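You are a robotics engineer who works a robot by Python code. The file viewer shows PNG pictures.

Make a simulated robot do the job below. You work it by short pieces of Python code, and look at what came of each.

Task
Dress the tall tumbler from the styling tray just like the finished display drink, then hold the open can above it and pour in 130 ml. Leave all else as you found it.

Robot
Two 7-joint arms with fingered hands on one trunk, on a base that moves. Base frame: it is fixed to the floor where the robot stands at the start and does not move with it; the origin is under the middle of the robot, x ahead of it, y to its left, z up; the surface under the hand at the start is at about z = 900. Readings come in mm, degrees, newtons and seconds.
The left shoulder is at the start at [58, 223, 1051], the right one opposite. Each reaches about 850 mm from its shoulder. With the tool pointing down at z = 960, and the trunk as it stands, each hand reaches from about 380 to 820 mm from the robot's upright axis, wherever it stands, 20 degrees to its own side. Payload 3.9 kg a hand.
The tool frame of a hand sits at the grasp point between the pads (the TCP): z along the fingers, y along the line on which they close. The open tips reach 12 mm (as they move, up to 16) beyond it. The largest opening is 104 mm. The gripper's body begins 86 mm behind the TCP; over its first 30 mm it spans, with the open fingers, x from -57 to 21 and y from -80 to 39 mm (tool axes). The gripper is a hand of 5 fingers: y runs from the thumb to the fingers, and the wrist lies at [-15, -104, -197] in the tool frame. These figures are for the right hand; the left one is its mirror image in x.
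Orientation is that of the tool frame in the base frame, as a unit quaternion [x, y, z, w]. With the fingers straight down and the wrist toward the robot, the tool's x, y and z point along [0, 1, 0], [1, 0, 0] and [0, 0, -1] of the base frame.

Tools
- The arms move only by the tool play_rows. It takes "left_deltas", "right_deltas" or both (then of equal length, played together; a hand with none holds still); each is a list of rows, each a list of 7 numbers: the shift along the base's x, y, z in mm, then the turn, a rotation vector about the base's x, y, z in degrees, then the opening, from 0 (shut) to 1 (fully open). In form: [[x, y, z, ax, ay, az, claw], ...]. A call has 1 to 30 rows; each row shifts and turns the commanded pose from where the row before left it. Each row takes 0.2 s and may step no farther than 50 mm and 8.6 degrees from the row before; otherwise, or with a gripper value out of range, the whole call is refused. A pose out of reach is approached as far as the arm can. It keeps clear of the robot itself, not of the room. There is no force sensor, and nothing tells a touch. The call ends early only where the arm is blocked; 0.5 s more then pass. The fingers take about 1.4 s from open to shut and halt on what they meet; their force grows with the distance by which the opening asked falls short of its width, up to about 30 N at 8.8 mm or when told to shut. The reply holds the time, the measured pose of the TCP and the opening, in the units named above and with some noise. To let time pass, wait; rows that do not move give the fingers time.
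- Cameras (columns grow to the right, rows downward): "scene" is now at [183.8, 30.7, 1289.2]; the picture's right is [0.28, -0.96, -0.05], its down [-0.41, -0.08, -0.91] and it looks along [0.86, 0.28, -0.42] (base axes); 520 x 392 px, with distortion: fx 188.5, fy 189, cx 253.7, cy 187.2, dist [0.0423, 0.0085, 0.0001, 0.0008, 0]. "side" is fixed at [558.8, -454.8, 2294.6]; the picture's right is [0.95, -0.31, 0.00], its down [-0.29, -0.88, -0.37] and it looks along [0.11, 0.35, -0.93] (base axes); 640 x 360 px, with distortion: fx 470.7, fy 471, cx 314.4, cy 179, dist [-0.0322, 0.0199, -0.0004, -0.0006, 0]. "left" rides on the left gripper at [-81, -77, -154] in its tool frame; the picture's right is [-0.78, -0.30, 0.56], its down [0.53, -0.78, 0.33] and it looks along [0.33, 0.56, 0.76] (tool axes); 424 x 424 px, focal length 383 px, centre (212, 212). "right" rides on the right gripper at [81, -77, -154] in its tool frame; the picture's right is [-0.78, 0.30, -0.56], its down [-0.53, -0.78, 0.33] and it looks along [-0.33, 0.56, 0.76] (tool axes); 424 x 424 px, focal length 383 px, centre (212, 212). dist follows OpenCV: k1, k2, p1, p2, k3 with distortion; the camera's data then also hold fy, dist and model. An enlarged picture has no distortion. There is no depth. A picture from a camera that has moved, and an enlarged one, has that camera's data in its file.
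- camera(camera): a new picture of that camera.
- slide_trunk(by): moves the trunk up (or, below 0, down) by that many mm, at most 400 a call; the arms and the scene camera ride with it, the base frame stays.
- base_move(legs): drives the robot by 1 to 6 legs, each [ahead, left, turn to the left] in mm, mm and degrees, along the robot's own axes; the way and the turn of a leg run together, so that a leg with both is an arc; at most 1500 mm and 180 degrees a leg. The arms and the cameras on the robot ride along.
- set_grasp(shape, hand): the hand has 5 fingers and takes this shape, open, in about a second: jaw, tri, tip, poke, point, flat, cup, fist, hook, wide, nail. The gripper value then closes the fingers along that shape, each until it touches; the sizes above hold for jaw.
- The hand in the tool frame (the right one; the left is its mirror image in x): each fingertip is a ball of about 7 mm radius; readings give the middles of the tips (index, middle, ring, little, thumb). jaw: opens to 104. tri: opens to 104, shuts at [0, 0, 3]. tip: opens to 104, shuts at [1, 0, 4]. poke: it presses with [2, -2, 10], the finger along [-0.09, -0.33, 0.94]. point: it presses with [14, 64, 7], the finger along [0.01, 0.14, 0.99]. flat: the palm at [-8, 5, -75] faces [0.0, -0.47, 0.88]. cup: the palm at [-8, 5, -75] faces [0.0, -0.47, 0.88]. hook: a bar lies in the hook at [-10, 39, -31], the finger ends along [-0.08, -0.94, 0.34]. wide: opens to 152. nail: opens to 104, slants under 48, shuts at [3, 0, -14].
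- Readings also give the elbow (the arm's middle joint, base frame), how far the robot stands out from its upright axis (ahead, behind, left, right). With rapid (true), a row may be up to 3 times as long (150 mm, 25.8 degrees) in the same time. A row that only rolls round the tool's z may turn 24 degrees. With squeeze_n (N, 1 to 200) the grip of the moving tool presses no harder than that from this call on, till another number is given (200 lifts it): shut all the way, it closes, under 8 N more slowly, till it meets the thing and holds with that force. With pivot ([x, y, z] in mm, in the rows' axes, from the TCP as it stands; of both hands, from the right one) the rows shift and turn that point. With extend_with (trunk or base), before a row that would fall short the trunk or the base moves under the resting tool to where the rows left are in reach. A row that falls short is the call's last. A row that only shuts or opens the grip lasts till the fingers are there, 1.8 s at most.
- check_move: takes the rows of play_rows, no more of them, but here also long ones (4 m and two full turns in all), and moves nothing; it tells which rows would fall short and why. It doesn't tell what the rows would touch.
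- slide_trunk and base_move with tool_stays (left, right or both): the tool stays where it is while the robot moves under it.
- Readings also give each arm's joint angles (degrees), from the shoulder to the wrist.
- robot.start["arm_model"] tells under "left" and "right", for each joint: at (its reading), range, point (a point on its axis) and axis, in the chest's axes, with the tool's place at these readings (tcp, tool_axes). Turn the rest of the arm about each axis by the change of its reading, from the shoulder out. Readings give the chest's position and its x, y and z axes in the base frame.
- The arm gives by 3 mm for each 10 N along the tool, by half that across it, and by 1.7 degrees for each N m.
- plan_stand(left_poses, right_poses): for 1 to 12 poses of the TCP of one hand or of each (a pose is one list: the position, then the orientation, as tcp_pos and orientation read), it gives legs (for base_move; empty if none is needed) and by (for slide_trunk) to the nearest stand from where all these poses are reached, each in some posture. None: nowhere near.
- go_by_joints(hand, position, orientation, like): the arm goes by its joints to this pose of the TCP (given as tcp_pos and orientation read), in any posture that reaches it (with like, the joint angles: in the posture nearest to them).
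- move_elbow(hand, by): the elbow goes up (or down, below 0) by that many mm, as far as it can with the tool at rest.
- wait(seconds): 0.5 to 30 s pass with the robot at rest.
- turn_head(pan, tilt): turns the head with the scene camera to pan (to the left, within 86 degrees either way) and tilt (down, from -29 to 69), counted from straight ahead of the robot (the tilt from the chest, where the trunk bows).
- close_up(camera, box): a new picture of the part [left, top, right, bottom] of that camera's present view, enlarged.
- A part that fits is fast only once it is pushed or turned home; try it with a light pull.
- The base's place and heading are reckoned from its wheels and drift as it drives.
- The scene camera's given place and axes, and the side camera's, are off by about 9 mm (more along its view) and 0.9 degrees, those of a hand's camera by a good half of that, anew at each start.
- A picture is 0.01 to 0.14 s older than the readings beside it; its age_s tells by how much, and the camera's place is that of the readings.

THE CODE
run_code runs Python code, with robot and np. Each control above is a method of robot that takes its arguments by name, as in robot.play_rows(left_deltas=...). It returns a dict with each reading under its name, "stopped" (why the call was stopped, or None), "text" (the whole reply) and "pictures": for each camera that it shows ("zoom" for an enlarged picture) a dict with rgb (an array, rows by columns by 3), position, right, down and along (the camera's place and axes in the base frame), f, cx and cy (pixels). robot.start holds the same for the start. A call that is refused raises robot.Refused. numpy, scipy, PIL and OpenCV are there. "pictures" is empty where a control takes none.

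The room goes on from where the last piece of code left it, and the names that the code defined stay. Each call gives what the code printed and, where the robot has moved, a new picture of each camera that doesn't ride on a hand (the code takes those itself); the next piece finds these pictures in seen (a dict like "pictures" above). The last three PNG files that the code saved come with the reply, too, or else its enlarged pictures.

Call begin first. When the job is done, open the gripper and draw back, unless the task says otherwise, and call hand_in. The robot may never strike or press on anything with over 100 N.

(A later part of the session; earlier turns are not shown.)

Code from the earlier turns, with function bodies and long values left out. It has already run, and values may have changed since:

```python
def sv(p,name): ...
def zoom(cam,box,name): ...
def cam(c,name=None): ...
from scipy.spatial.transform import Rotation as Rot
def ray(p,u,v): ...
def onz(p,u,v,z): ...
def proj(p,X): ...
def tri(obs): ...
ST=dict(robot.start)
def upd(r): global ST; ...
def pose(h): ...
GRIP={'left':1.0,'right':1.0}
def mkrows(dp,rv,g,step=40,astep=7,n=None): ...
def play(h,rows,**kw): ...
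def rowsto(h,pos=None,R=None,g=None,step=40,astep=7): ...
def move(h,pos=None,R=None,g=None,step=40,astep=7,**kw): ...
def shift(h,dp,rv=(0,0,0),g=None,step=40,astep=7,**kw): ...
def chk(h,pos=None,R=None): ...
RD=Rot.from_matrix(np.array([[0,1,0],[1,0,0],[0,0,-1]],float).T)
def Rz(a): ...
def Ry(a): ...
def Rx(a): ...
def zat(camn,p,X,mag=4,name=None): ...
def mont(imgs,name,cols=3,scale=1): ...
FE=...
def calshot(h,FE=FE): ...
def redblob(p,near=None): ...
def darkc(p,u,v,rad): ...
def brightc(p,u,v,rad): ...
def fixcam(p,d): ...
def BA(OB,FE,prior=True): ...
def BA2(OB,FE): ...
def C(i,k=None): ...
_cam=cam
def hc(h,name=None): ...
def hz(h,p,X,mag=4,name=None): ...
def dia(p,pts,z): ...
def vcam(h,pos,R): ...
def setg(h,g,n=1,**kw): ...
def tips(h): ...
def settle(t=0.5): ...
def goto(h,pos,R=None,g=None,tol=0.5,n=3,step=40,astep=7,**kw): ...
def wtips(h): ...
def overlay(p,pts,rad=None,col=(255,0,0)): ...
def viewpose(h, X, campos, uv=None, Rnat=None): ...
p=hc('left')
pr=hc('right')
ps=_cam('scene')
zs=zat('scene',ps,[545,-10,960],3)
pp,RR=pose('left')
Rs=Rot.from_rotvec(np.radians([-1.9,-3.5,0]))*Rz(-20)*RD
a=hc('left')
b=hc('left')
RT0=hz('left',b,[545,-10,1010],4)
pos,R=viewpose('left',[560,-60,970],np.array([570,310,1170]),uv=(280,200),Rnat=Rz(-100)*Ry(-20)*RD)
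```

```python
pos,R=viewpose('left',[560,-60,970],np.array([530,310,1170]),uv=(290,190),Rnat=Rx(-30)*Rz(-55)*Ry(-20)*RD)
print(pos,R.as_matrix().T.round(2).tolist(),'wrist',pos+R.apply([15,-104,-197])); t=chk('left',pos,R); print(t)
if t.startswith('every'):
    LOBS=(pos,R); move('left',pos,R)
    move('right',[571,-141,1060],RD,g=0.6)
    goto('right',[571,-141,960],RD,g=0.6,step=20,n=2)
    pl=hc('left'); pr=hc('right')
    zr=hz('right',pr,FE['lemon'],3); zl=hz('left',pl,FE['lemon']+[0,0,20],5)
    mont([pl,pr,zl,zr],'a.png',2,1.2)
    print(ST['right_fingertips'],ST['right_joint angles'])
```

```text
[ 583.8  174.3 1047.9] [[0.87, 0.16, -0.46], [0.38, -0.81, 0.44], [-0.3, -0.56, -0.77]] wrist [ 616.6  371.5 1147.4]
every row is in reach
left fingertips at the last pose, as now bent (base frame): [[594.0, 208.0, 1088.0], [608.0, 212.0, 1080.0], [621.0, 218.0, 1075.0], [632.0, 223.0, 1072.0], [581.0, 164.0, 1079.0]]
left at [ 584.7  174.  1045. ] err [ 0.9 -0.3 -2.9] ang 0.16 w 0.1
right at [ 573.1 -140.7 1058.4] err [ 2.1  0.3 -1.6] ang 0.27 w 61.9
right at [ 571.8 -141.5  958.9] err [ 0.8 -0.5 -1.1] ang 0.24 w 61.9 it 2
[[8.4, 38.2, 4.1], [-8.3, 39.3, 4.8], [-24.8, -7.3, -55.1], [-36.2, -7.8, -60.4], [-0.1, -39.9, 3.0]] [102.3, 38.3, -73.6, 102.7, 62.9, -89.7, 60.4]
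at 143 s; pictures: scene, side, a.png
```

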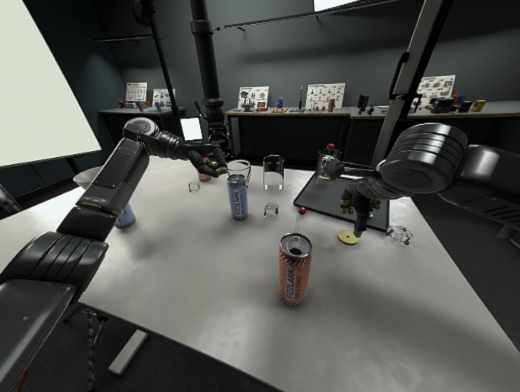

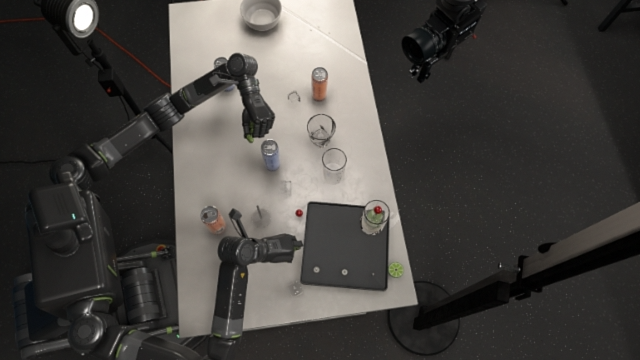

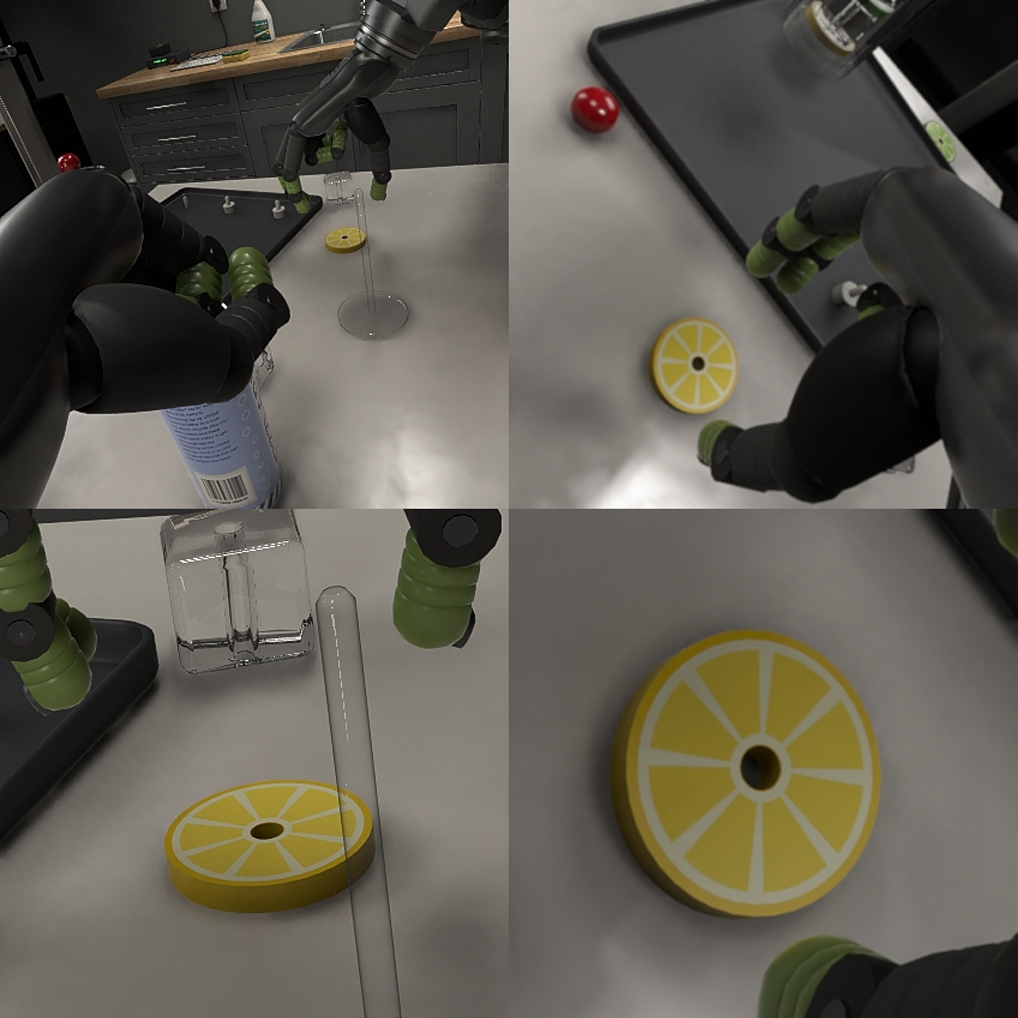

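```python
X,e=tri([(zl,222.5,268.3),(zr,*darkc(zr,210,215,30))]); print('lemon',X,e); LEM=X
print('rod',tri([(zl,336.5/1.2,(606-509)/1.2),(RT0,197,196)]))
# thickness: near edge top and bottom
o,d=ray(zl,268/1.2,(882-509)/1.2); Pt=o+d*(X[2]-o[2])/d[2]
o,d=ray(zl,270/1.2,(912-509)/1.2); t=((Pt[:2]-o[:2])@d[:2])/(d[:2]@d[:2]); print('edge top',Pt,'bottom',o+t*d)
goto('right',[LEM[0]-0.5,LEM[1],917],RD,g=0.56,step=10,n=3)
pl=hc('left'); pr=hc('right')
zr=hz('right',pr,FE['lemon'],2.5); zl=hz('left',pl,FE['lemon'],6)
mont([zl,zr],'a.png',2,1.6)
print(wtips('right'))
```

```text
lemon [ 570.2 -139.3  907.5] [0.6, 0.6]
rod (array([ 542.6,  -12.6, 1018.4]), [0.8, 0.8])
edge top [ 569.9 -118.   907.5] bottom [ 570.3 -117.9  899.9]
right at [ 569.7 -140.1  917.3] err [ 0.  -0.8  0.3] ang 0.3 w 58.0 it 3
[[ 605.2 -132.   913.3]
 [ 605.9 -147.7  913.2]
 [ 562.7 -164.8  972.5]
 [ 562.6 -176.   980. ]
 [ 532.3 -139.7  914.6]]
at 147 s; pictures: scene, side, a.png
```

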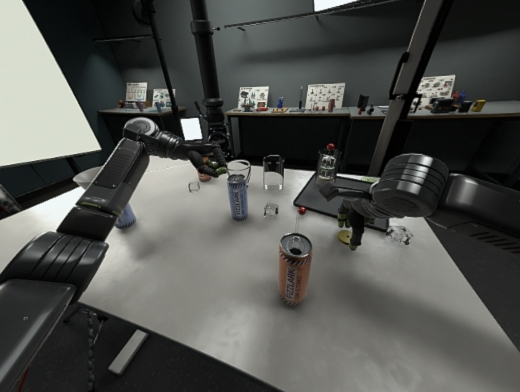

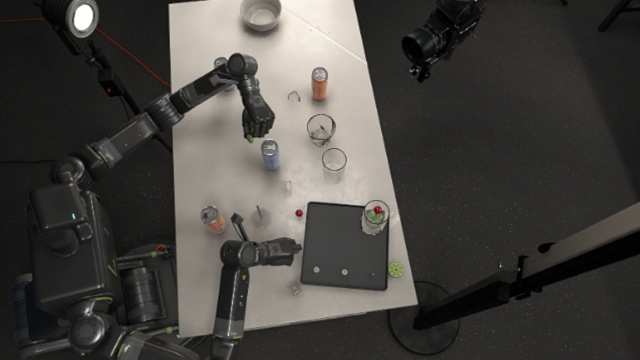

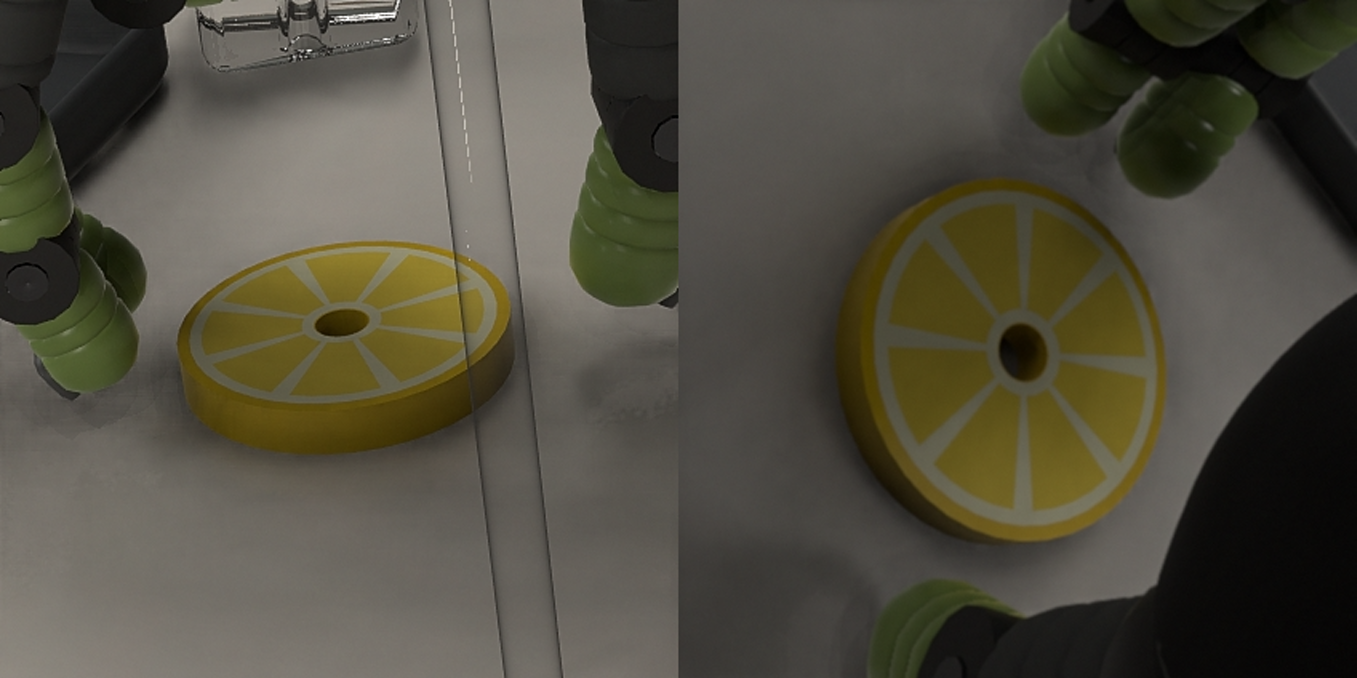

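```python
RG=Ry(-1)*RD
goto('right',[LEM[0]-0.3,LEM[1],911.8],RG,g=0.56,step=3,n=3)
print(wtips('right')[[0,1,4]])
pl=hc('left'); z0=hz('left',pl,FE['lemon'],5)
setg('right',0.0,squeeze_n=4); settle(1.0)
print(ST['right_grip_width'],pose('right')[0],wtips('right')[[0,1,4]])
pl=hc('left'); pr=hc('right')
zr=hz('right',pr,FE['lemon'],2.5); zl=hz('left',pl,FE['lemon'],5)
mont([z0,zl,zr],'a.png',3,1.3)
```

```text
right at [ 568.3 -138.7  911.1] err [-1.6  0.6 -0.7] ang 0.36 w 58.2 it 3
[[ 603.8 -130.5  907.9]
 [ 604.6 -146.2  907.6]
 [ 532.5 -138.7  907.3]]
39.1 [ 568.3 -138.6  911. ] [[ 592.3 -129.2  907.2]
 [ 592.7 -146.3  907.3]
 [ 537.7 -139.1  907.7]]
at 152 s; pictures: scene, side, a.png
```

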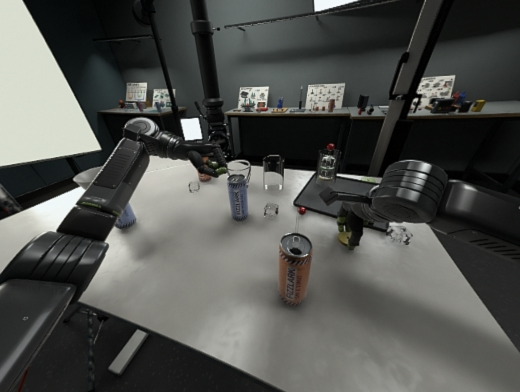

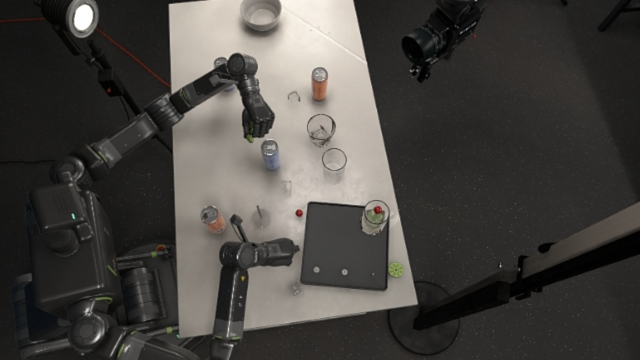

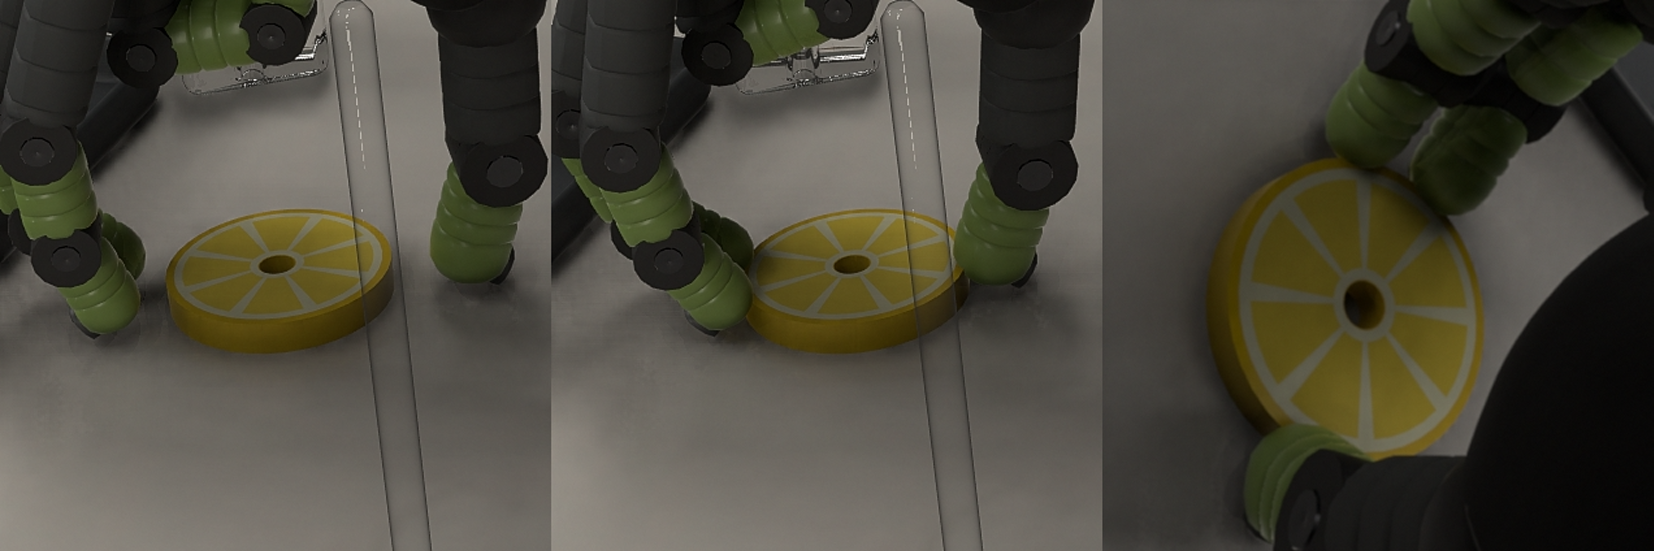

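```python
shift('right',[0,0,20],step=5); settle(1.0)
pl=hc('left'); pr=hc('right'); X=pose('right')[0]-[0,0,4]
zr=hz('right',pr,X,2.5); zl=hz('left',pl,X,5)
mont([zl,zr],'a.png',2,1.3); print(ST['right_grip_width'],ST['right_fingertips'])
```

```text
right at [ 568.7 -136.3  930.2] w 34.0
32.3 [[8.6, 19.6, 3.9], [-8.3, 23.6, 4.4], [-24.9, -6.7, -62.0], [-37.3, -5.5, -68.1], [0.8, -29.3, 3.6]]
at 155 s; pictures: scene, side, a.png
```

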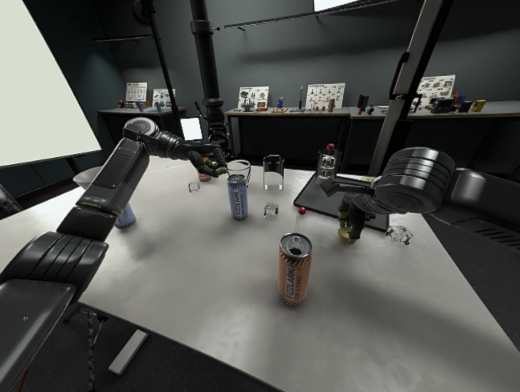

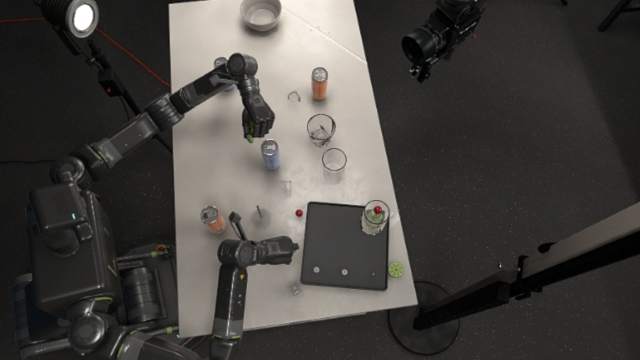

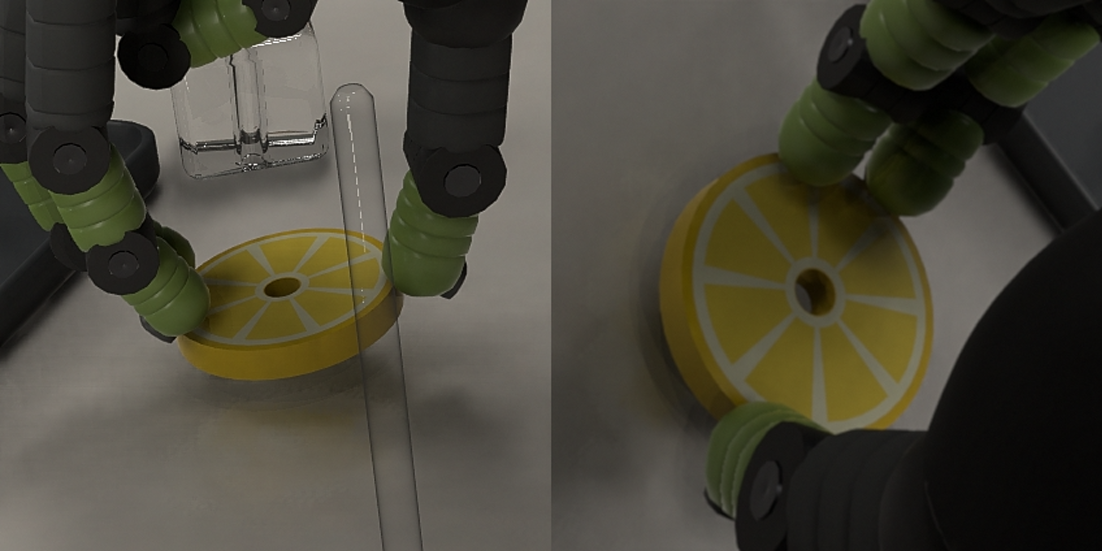

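```python
play('right',[[0,0,-7,0,0,0,0],[0,0,-6,0,0,0,0],[0,0,0,0,0,0,0.58]]); settle()
shift('right',[0,0,25],step=10); settle()
pl=hc('left'); pr=hc('right'); X=LEM
zr=hz('right',pr,X,2.5); zl=hz('left',pl,X,5)
upd(robot.set_grasp(shape='nail',hand='right')); GRIP['right']=1
ims=[zl,zr]
for g in [0.6,0.55,0.5,0.46,0.42]:
    setg('right',g); settle(); print(g,ST['right_grip_width'],tips('right')[[0,4]].ravel())
    if g in(0.55,0.5,0.46,0.42): ims.append(hz('left',pl,pose('right')[0]+[0,0,10],5))
mont(ims,'a.png',3,1.1)
```

```text
right at [ 570.4 -138.   945.8] w 61.7
0.6 62.4 [ -0.3  37.8  -2.5  -0.6 -39.3  -4.3]
0.55 58.4 [  0.   33.4  -5.4   0.1 -33.3  -5.8]
0.5 52.8 [  0.4  32.8 -10.   -0.6 -33.8 -12.1]
0.46 47.6 [  1.1  31.3 -13.8   0.7 -31.  -15.1]
0.42 43.9 [  1.2  28.8 -14.3   1.2 -30.1 -14.7]
at 167 s; pictures: scene, side, a.png
```

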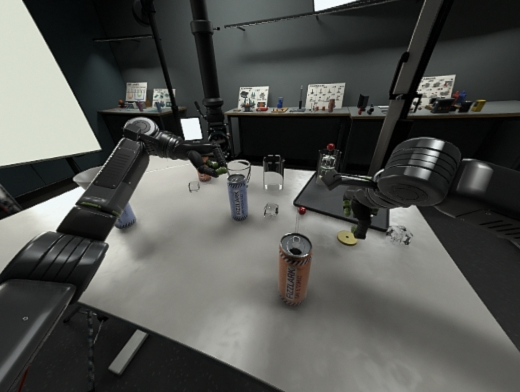

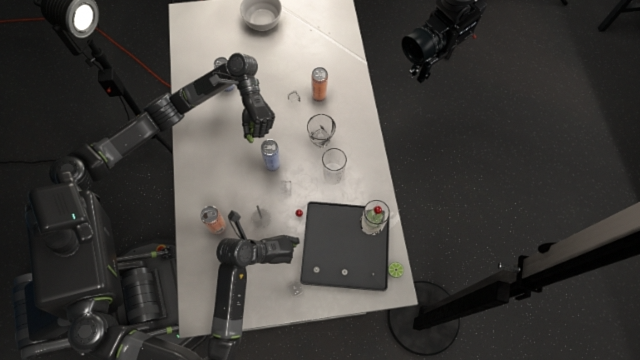

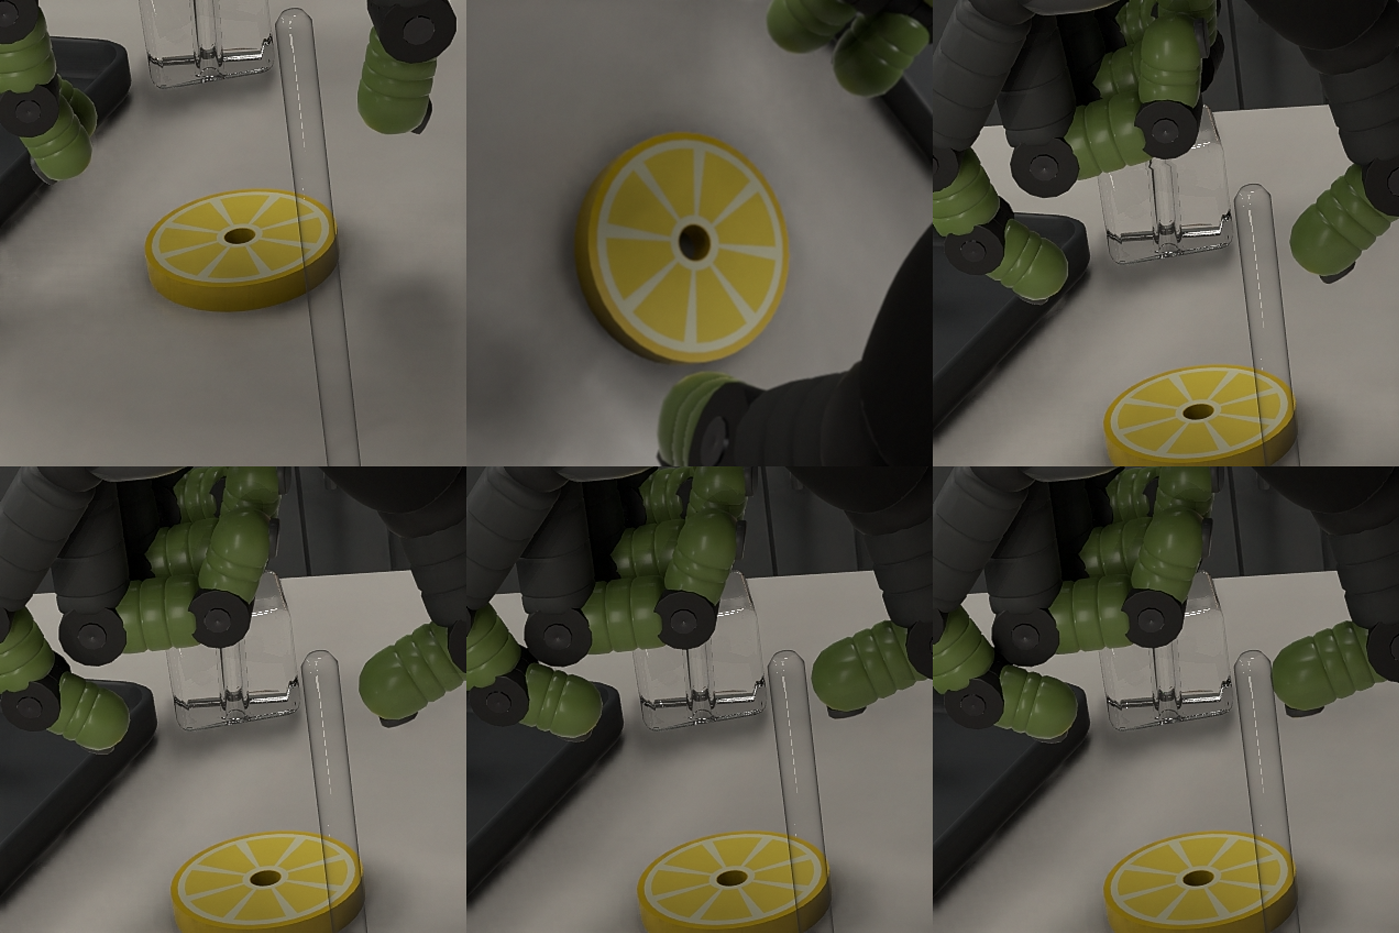

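```python
X,e=tri([(zl,*darkc(zl,239/1.1,235/1.1,25)),(zr,*darkc(zr,(694-466)/1.1,242/1.1,28))]); print('lemon',X,e); LEM=X
setg('right',0.5); 
RG=Ry(-1.2)*RD
goto('right',[LEM[0]+0.3,LEM[1],906],RG,step=8,n=3)
print(ST['right_grip_width'],wtips('right')[[0,4]])
pl=hc('left'); pr=hc('right')
zr=hz('right',pr,LEM,2.2); zl=hz('left',pl,LEM,5)
mont([zl,zr],'a.png',2,1.5)
```

```text
lemon [ 568.7 -139.3  906.4] [0.3, 0.3]
right at [ 568.7 -138.3  905.8] err [-0.3  1.  -0.2] ang 0.34 w 52.2 it 3
52.2 [[ 601.7 -138.3  917.9]
 [ 535.5 -138.   916.8]]
at 172 s; pictures: scene, side, a.png
```

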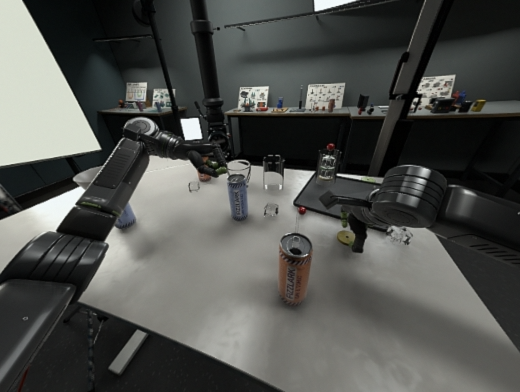

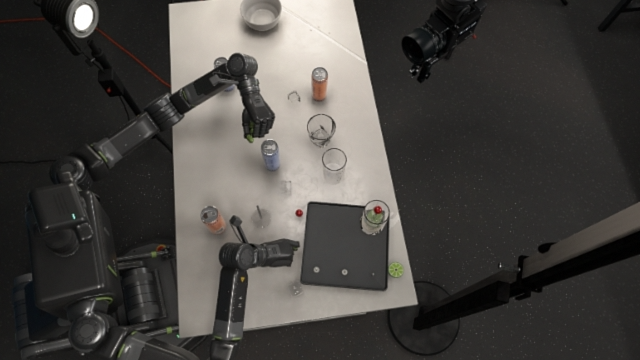

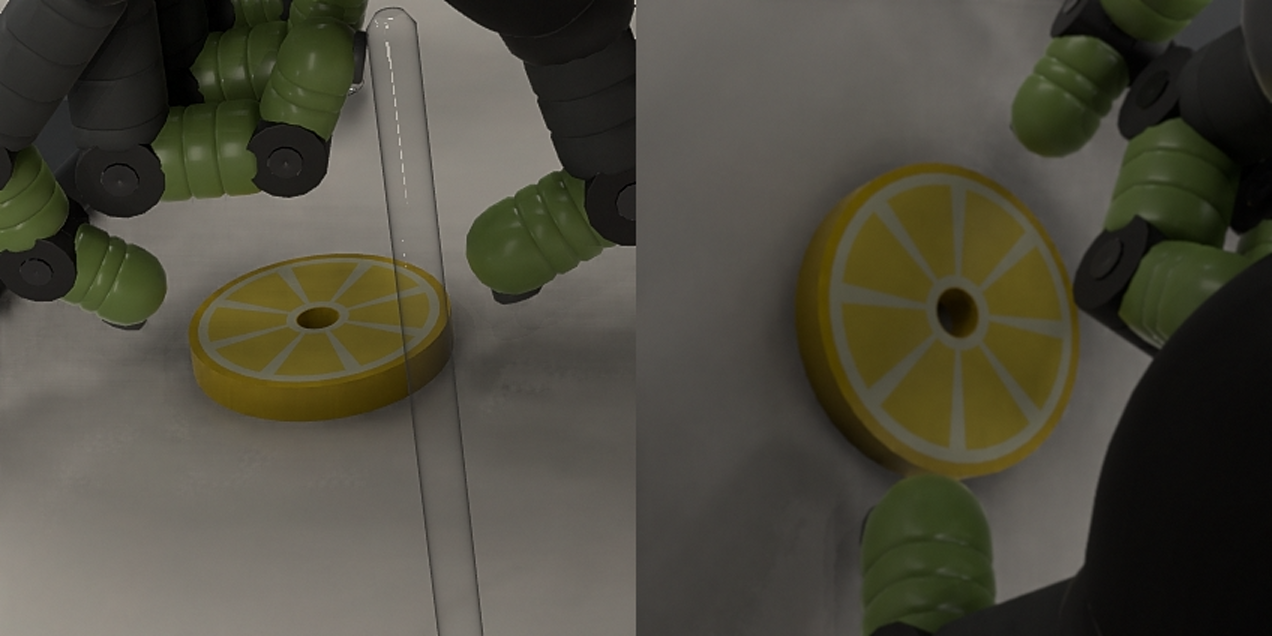

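```python
shift('right',[0,-0.8,-6],step=3); settle(); print(pose('right')[0],wtips('right')[[0,4]].ravel())
ims=[]
for k in range(3):
    shift('right',[0,0,-2]); settle(); print(pose('right')[0],tips('right')[[0,4]].ravel(),ST['right_grip_width'])
    pl=hc('left'); ims.append(hz('left',pl,LEM,5))
mont(ims,'a.png',3,1.3)
```

```text
right at [ 568.7 -140.9  901.1] w 52.2
[ 569.1 -139.7  900.4] [ 602.1 -139.7  912.5  535.9 -139.4  911.4]
right at [ 568.5 -139.8  899.1] w 52.2
[ 568.5 -140.   899.2] [  0.   33.3 -11.3   0.4 -32.9 -11.8] 52.2
right at [ 568.2 -139.8  897.7] w 52.2
[ 568.2 -139.8  897.6] [  0.   33.3 -11.3   0.4 -32.9 -11.8] 52.2
right at [ 567.9 -139.6  896. ] w 51.7
[ 567.9 -139.8  896.4] [  0.   33.3 -11.3   0.  -34.5 -11.7] 51.9
at 177 s; pictures: scene, side, a.png
```

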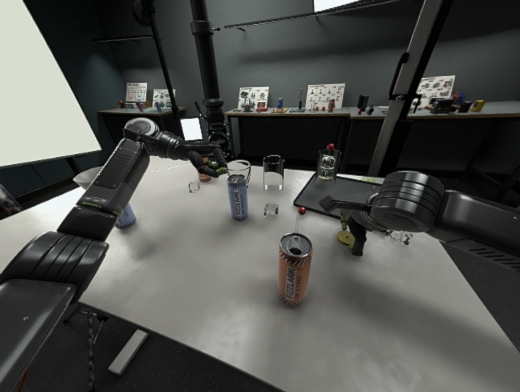

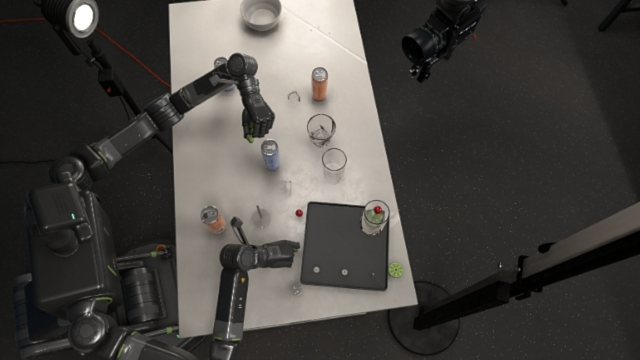

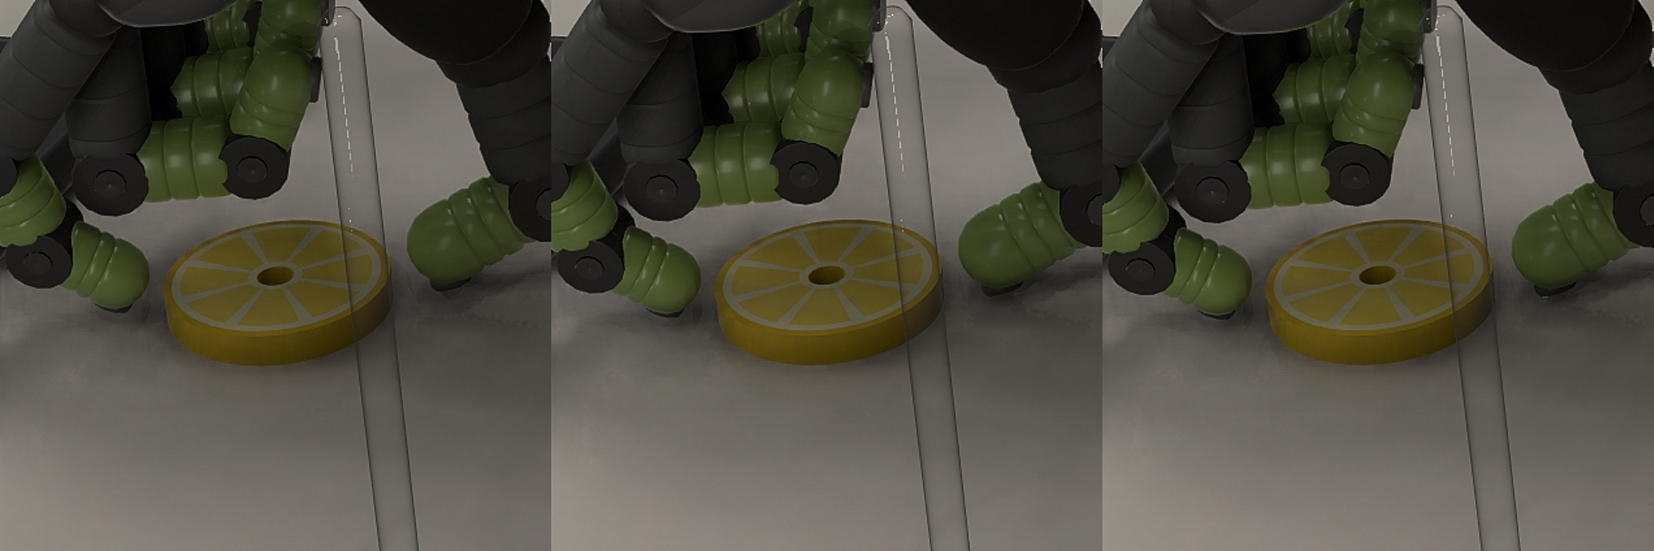

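```python
play('right',[[0.4,0,-2,0,0,0,0.465],[0,0,-2,0,0,0,0.43],[0,0,0,0,0,0,0]],squeeze_n=4); settle()
print(pose('right')[0],wtips('right')[[0,4]].ravel(),ST['right_grip_width'])
pl=hc('left'); ims=[hz('left',pl,LEM,5)]
shift('right',[0,0,12],step=6)
for k in range(2):
    settle(1.0); print(pose('right')[0],tips('right')[[0,4]].ravel(),ST['right_grip_width'])
    pl=hc('left'); ims.append(hz('left',pl,LEM+[0,0,8],5))
pr=hc('right'); ims.append(hz('right',pr,LEM+[0,0,10],2.2))
mont(ims,'a.png',2,1.3)
```

```text
[ 568.8 -139.1  893.2] [ 596.2 -136.8  908.3  540.9 -138.8  908. ] 41.7
right at [ 567.8 -139.6  902.1] w 41.7
[ 567.9 -139.4  902.1] [  2.3  27.7 -14.5   0.5 -27.6 -15.4] 41.7
[ 567.9 -139.4  902. ] [  2.3  27.7 -14.5   0.5 -27.6 -15.4] 41.7
at 181 s; pictures: scene, side, a.png
```

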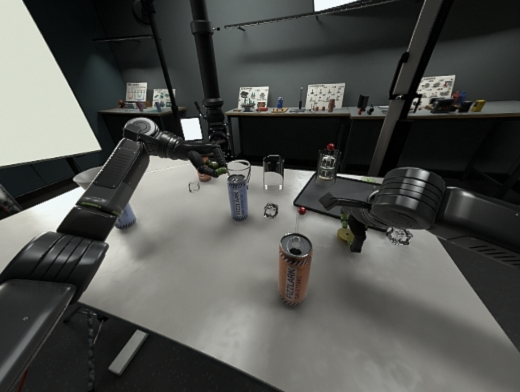

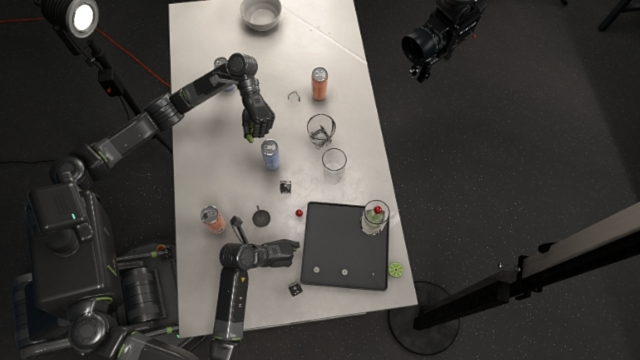

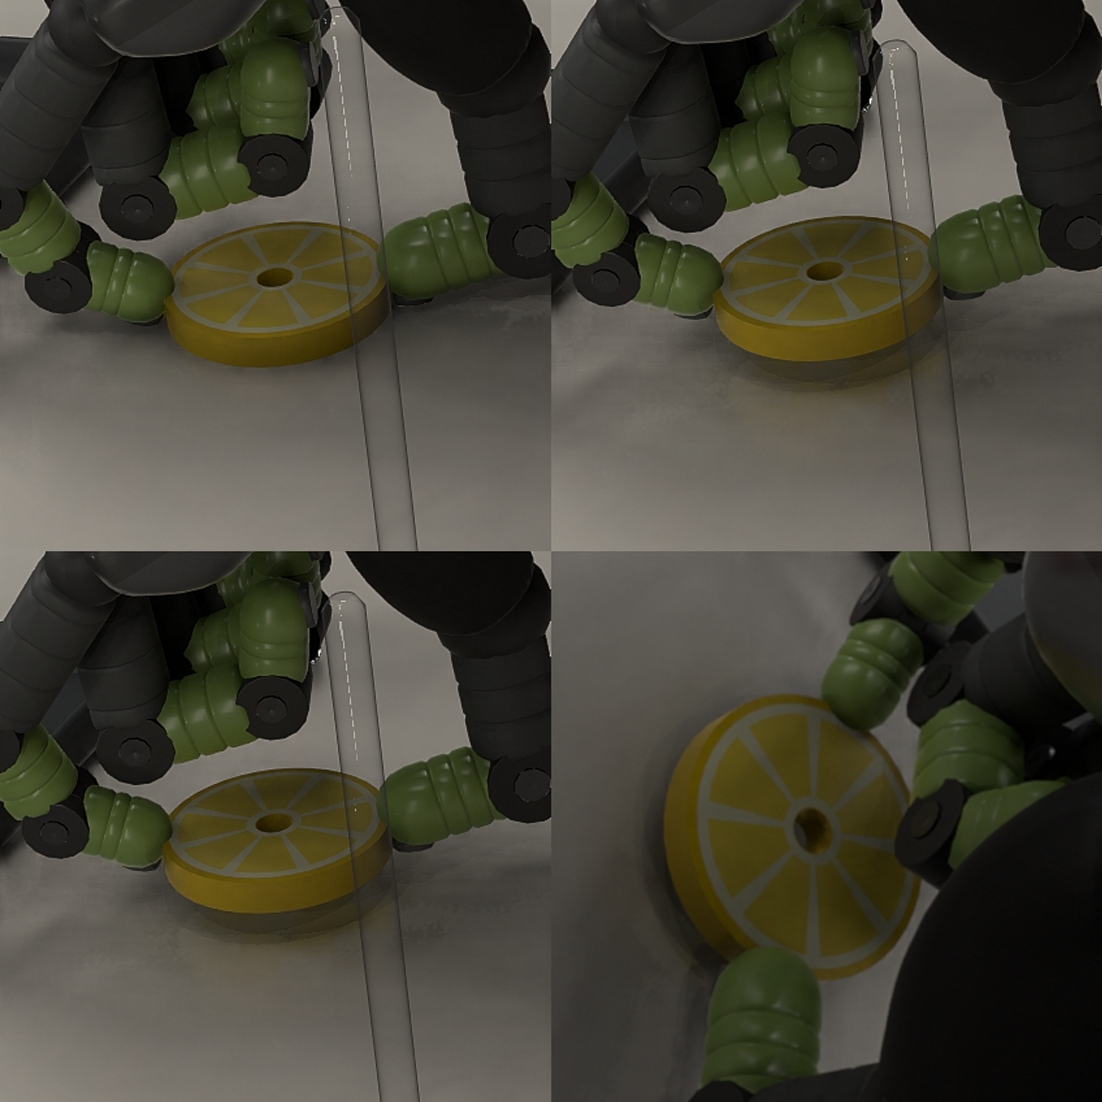

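```python
settle(6.0); print(pose('right')[0],tips('right')[[0,4]].ravel(),ST['right_grip_width'])
pl=hc('left'); ims=[hz('left',pl,LEM+[0,0,8],5)]
shift('right',[0,0,-8],step=4); settle()
play('right',[[0,0,1.5,0,0,0,0.47],[0,0,3,0,0,0,0.5],[0,0,3,0,0,0,0.5],[0,0,15,0,0,0,0.5]]); settle()
pl=hc('left'); pr=hc('right')
zr=hz('right',pr,LEM,2.2); zl=hz('left',pl,LEM,5)
mont(ims+[zl,zr],'a.png',3,1.2)
RT=Rx(22)*Ry(-1.2)*RD
print(RT.inv().apply([0,0,1])); print(chk('right',[569,-139,915],RT))
```

```text
[ 567.9 -139.4  902. ] [  2.3  27.7 -14.5   0.5 -27.6 -15.4] 41.7
right at [ 569.1 -139.7  893.1] w 41.3
[ 0.4  0.  -0.9]
every row is in reach
right fingertips at the last pose, as now bent (base frame): [[603.0, -144.0, 927.0], [565.0, -166.0, 956.0], [562.0, -184.0, 958.0], [559.0, -196.0, 960.0], [536.0, -144.0, 927.0]]
at 191 s; pictures: scene, side, a.png
```

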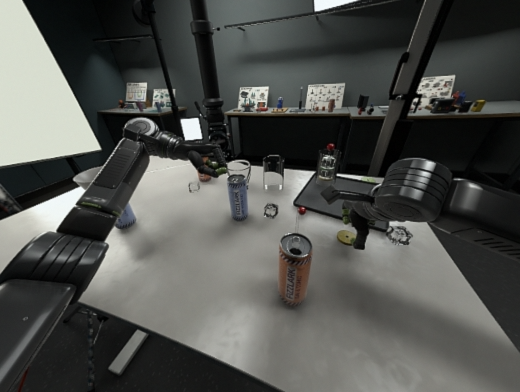

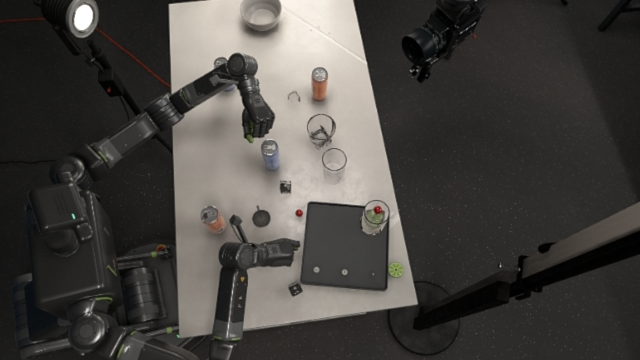

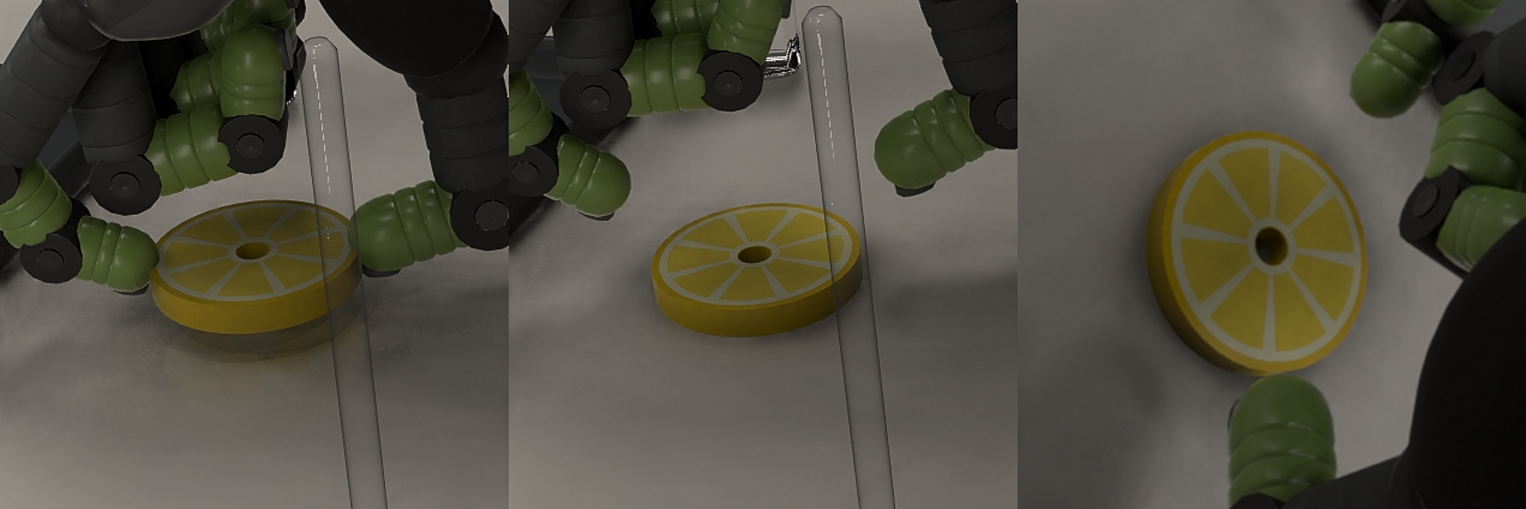

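```python
X,e=tri([(zl,*darkc(zl,(754-509)/1.2,254/1.2,25)),(zr,*darkc(zr,(1271-1017)/1.2,246/1.2,28))]); print('lemon',X,e); LEM=X
def gotop(h,X,R,pt,**kw): return goto(h,np.array(X,float)-R.apply(pt),R,**kw)
PT5=np.array([0.9,0,-11.5])
gotop('right',[LEM[0],LEM[1],935],RT,PT5,n=1,astep=4)
gotop('right',[LEM[0]+0.3,LEM[1],913],RT,PT5,step=6,n=3)
print(wtips('right')[[0,4]].ravel())
ims=[]
for k in range(2):
    shift('right',[0,0,-2.3]); settle(); print(pose('right')[0],wtips('right')[[0,4]].ravel(),ST['right_grip_width'])
    pl=hc('left'); ims.append(hz('left',pl,LEM,5))
pr=hc('right'); ims.append(hz('right',pr,LEM,2.2))
mont(ims,'a.png',3,1.3)
```

```text
lemon [ 570.3 -138.3  907. ] [0.4, 0.4]
right at [ 570.6 -135.2  924.3] err [ 0.1 -0.4  0.3] ang 0.26 w 51.5 it 1
right at [ 571.2 -133.8  901.5] err [ 0.4  1.  -0.5] ang 0.17 w 51.5 it 3
[ 603.8 -138.7  912.   536.1 -138.7  912.3]
right at [ 572.5 -135.1  900.4] w 51.5
[ 572.4 -135.1  900.3] [ 605.  -140.   910.8  537.3 -140.   911.1] 51.5
right at [ 571.8 -135.6  898.8] w 51.5
[ 571.9 -136.   899.3] [ 604.5 -140.9  909.8  537.  -140.4  909.5] 52.5
at 199 s; pictures: scene, side, a.png
```

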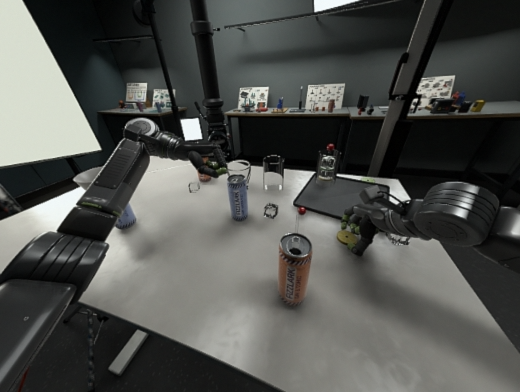

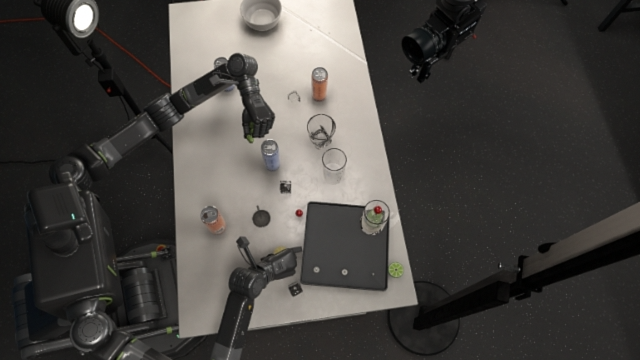

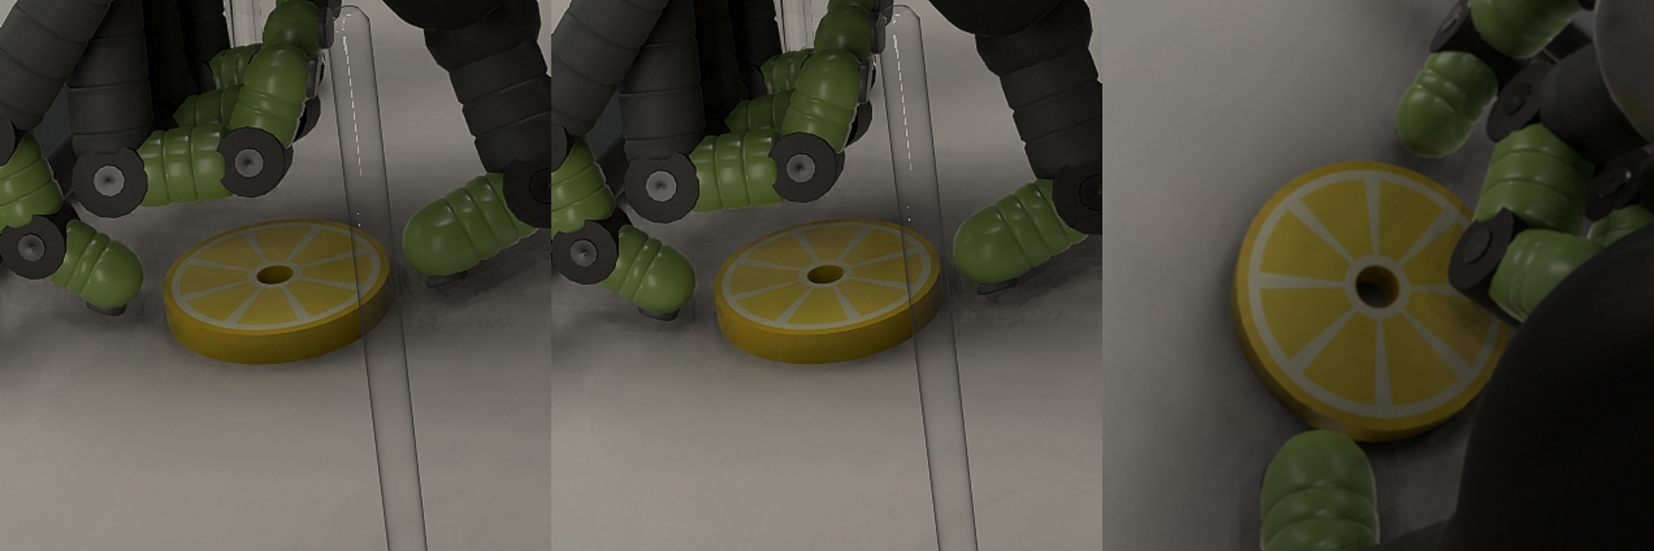

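```python
play('right',[[-0.5,2.2,0,0,0,0,0.5],[0,0.5,-2,0,0,0,0.465],[0,0.5,-2,0,0,0,0.43],[0,0,0,0,0,0,0]],squeeze_n=3.5); settle()
print(pose('right')[0],wtips('right')[[0,4]].ravel(),ST['right_grip_width'])
pl=hc('left'); ims=[hz('left',pl,LEM,5)]
shift('right',[0,0,12],step=6)
for k in range(2):
    settle(1.0+3*k); print(pose('right')[0],tips('right')[[0,4]].ravel(),ST['right_grip_width'])
    pl=hc('left'); ims.append(hz('left',pl,LEM+[0,0,8],5))
pr=hc('right'); ims.append(hz('right',pr,LEM+[0,0,10],2.2))
mont(ims,'a.png',2,1.3)
```

```text
[ 571.1 -131.2  894.6] [ 597.6 -136.3  908.1  543.5 -135.5  909. ] 40.5
right at [ 570.2 -132.4  905.8] w 40.5
[ 570.3 -132.4  905.8] [  0.3  26.8 -13.9   1.5 -27.3 -15.5] 40.5
[ 570.3 -132.4  905.7] [  0.3  26.8 -13.9   1.  -28.3 -15. ] 40.6
at 206 s; pictures: scene, side, a.png
```

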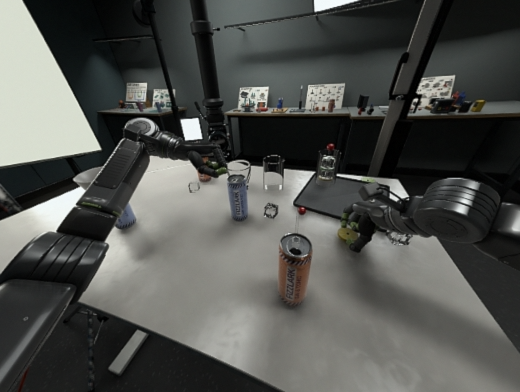

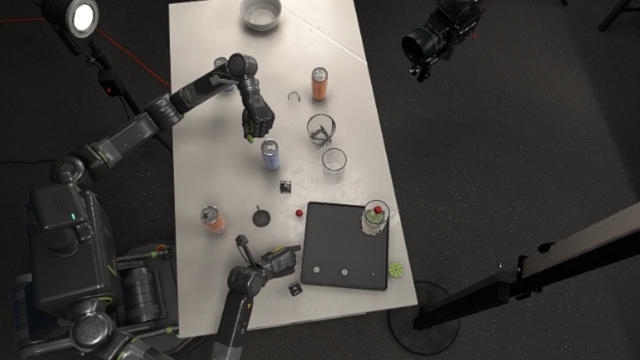

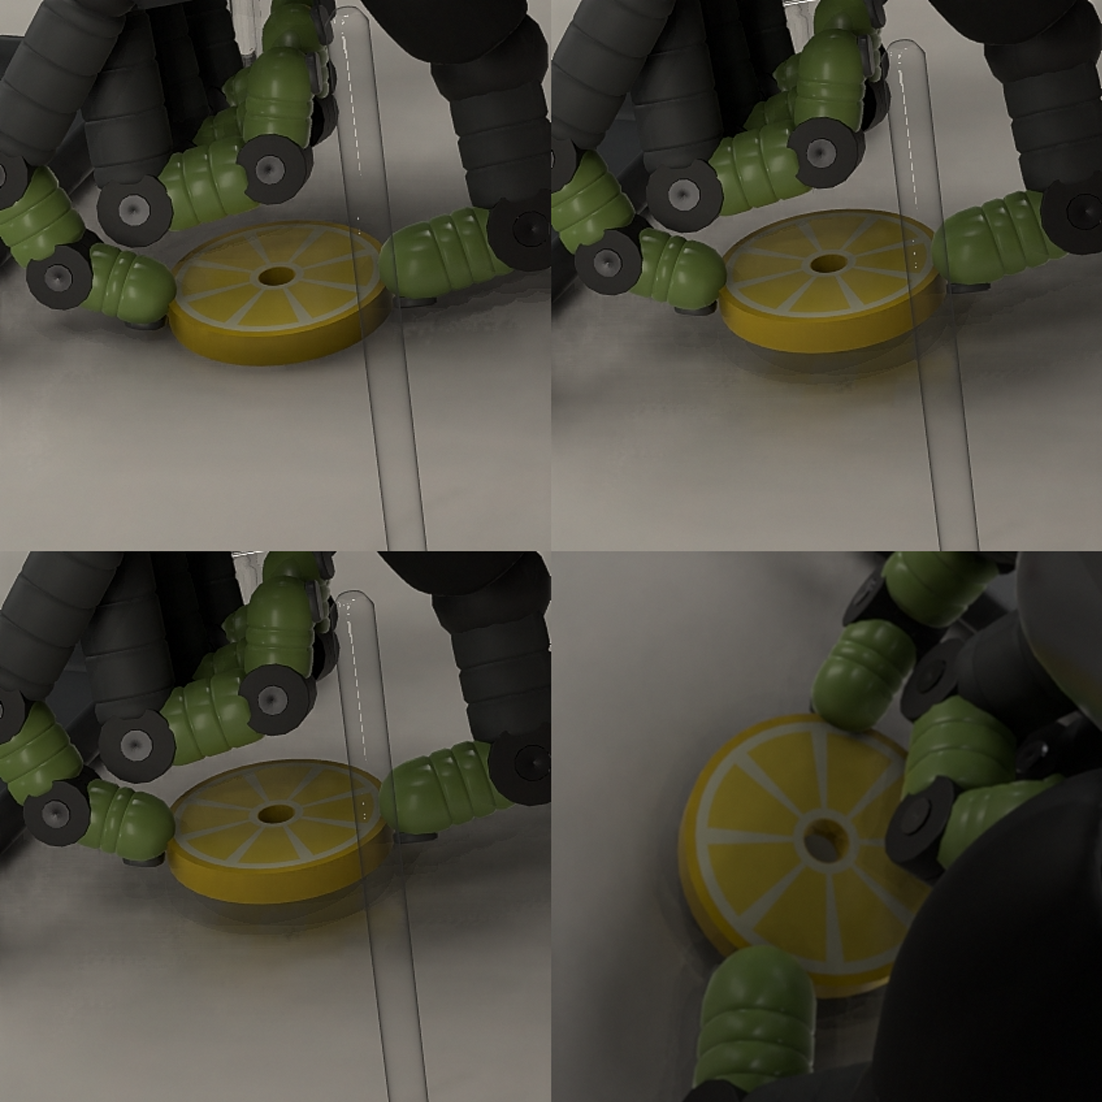

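```python
zl,zr=ims[2],ims[3]
X,e=tri([(zl,*darkc(zl,276/1.3,(814-551)/1.3,22)),(zr,(826-551)/1.3,(841-551)/1.3)]); pp,RR=pose('right'); HP=RR.inv().apply(X-pp); print(X,e,HP)
ROD=np.array([542.6,-12.6,1018.4])
print(chk('right',np.array([ROD[0],ROD[1],1045])-RT.apply(HP),RT))
shift('right',[0,0,130],step=15)
gotop('right',[ROD[0],ROD[1],1046],RT,HP,step=15,n=2)
pl=hc('left'); pr=hc('right')
zl=hz('left',pl,ROD+[0,0,15],6); zr=hz('right',pr,ROD+[0,0,20],3)
mont([zl,zr],'a.png',2,1.6)
```

```text
[ 569.1 -139.1  917. ] [1.1, 1.1] [ -1.9  -1.  -13.1]
every row is in reach
right fingertips at the last pose, as now bent (base frame): [[571.0, -10.0, 1048.0], [539.0, -34.0, 1081.0], [536.0, -51.0, 1082.0], [535.0, -63.0, 1083.0], [516.0, -10.0, 1047.0]]
right at [ 570.5 -131.3 1037.2] w 40.5
right at [ 542.    -5.9 1036. ] err [-1.9  0.   1.4] ang 0.2 w 0.0 it 2
at 213 s; pictures: scene, side, a.png
```

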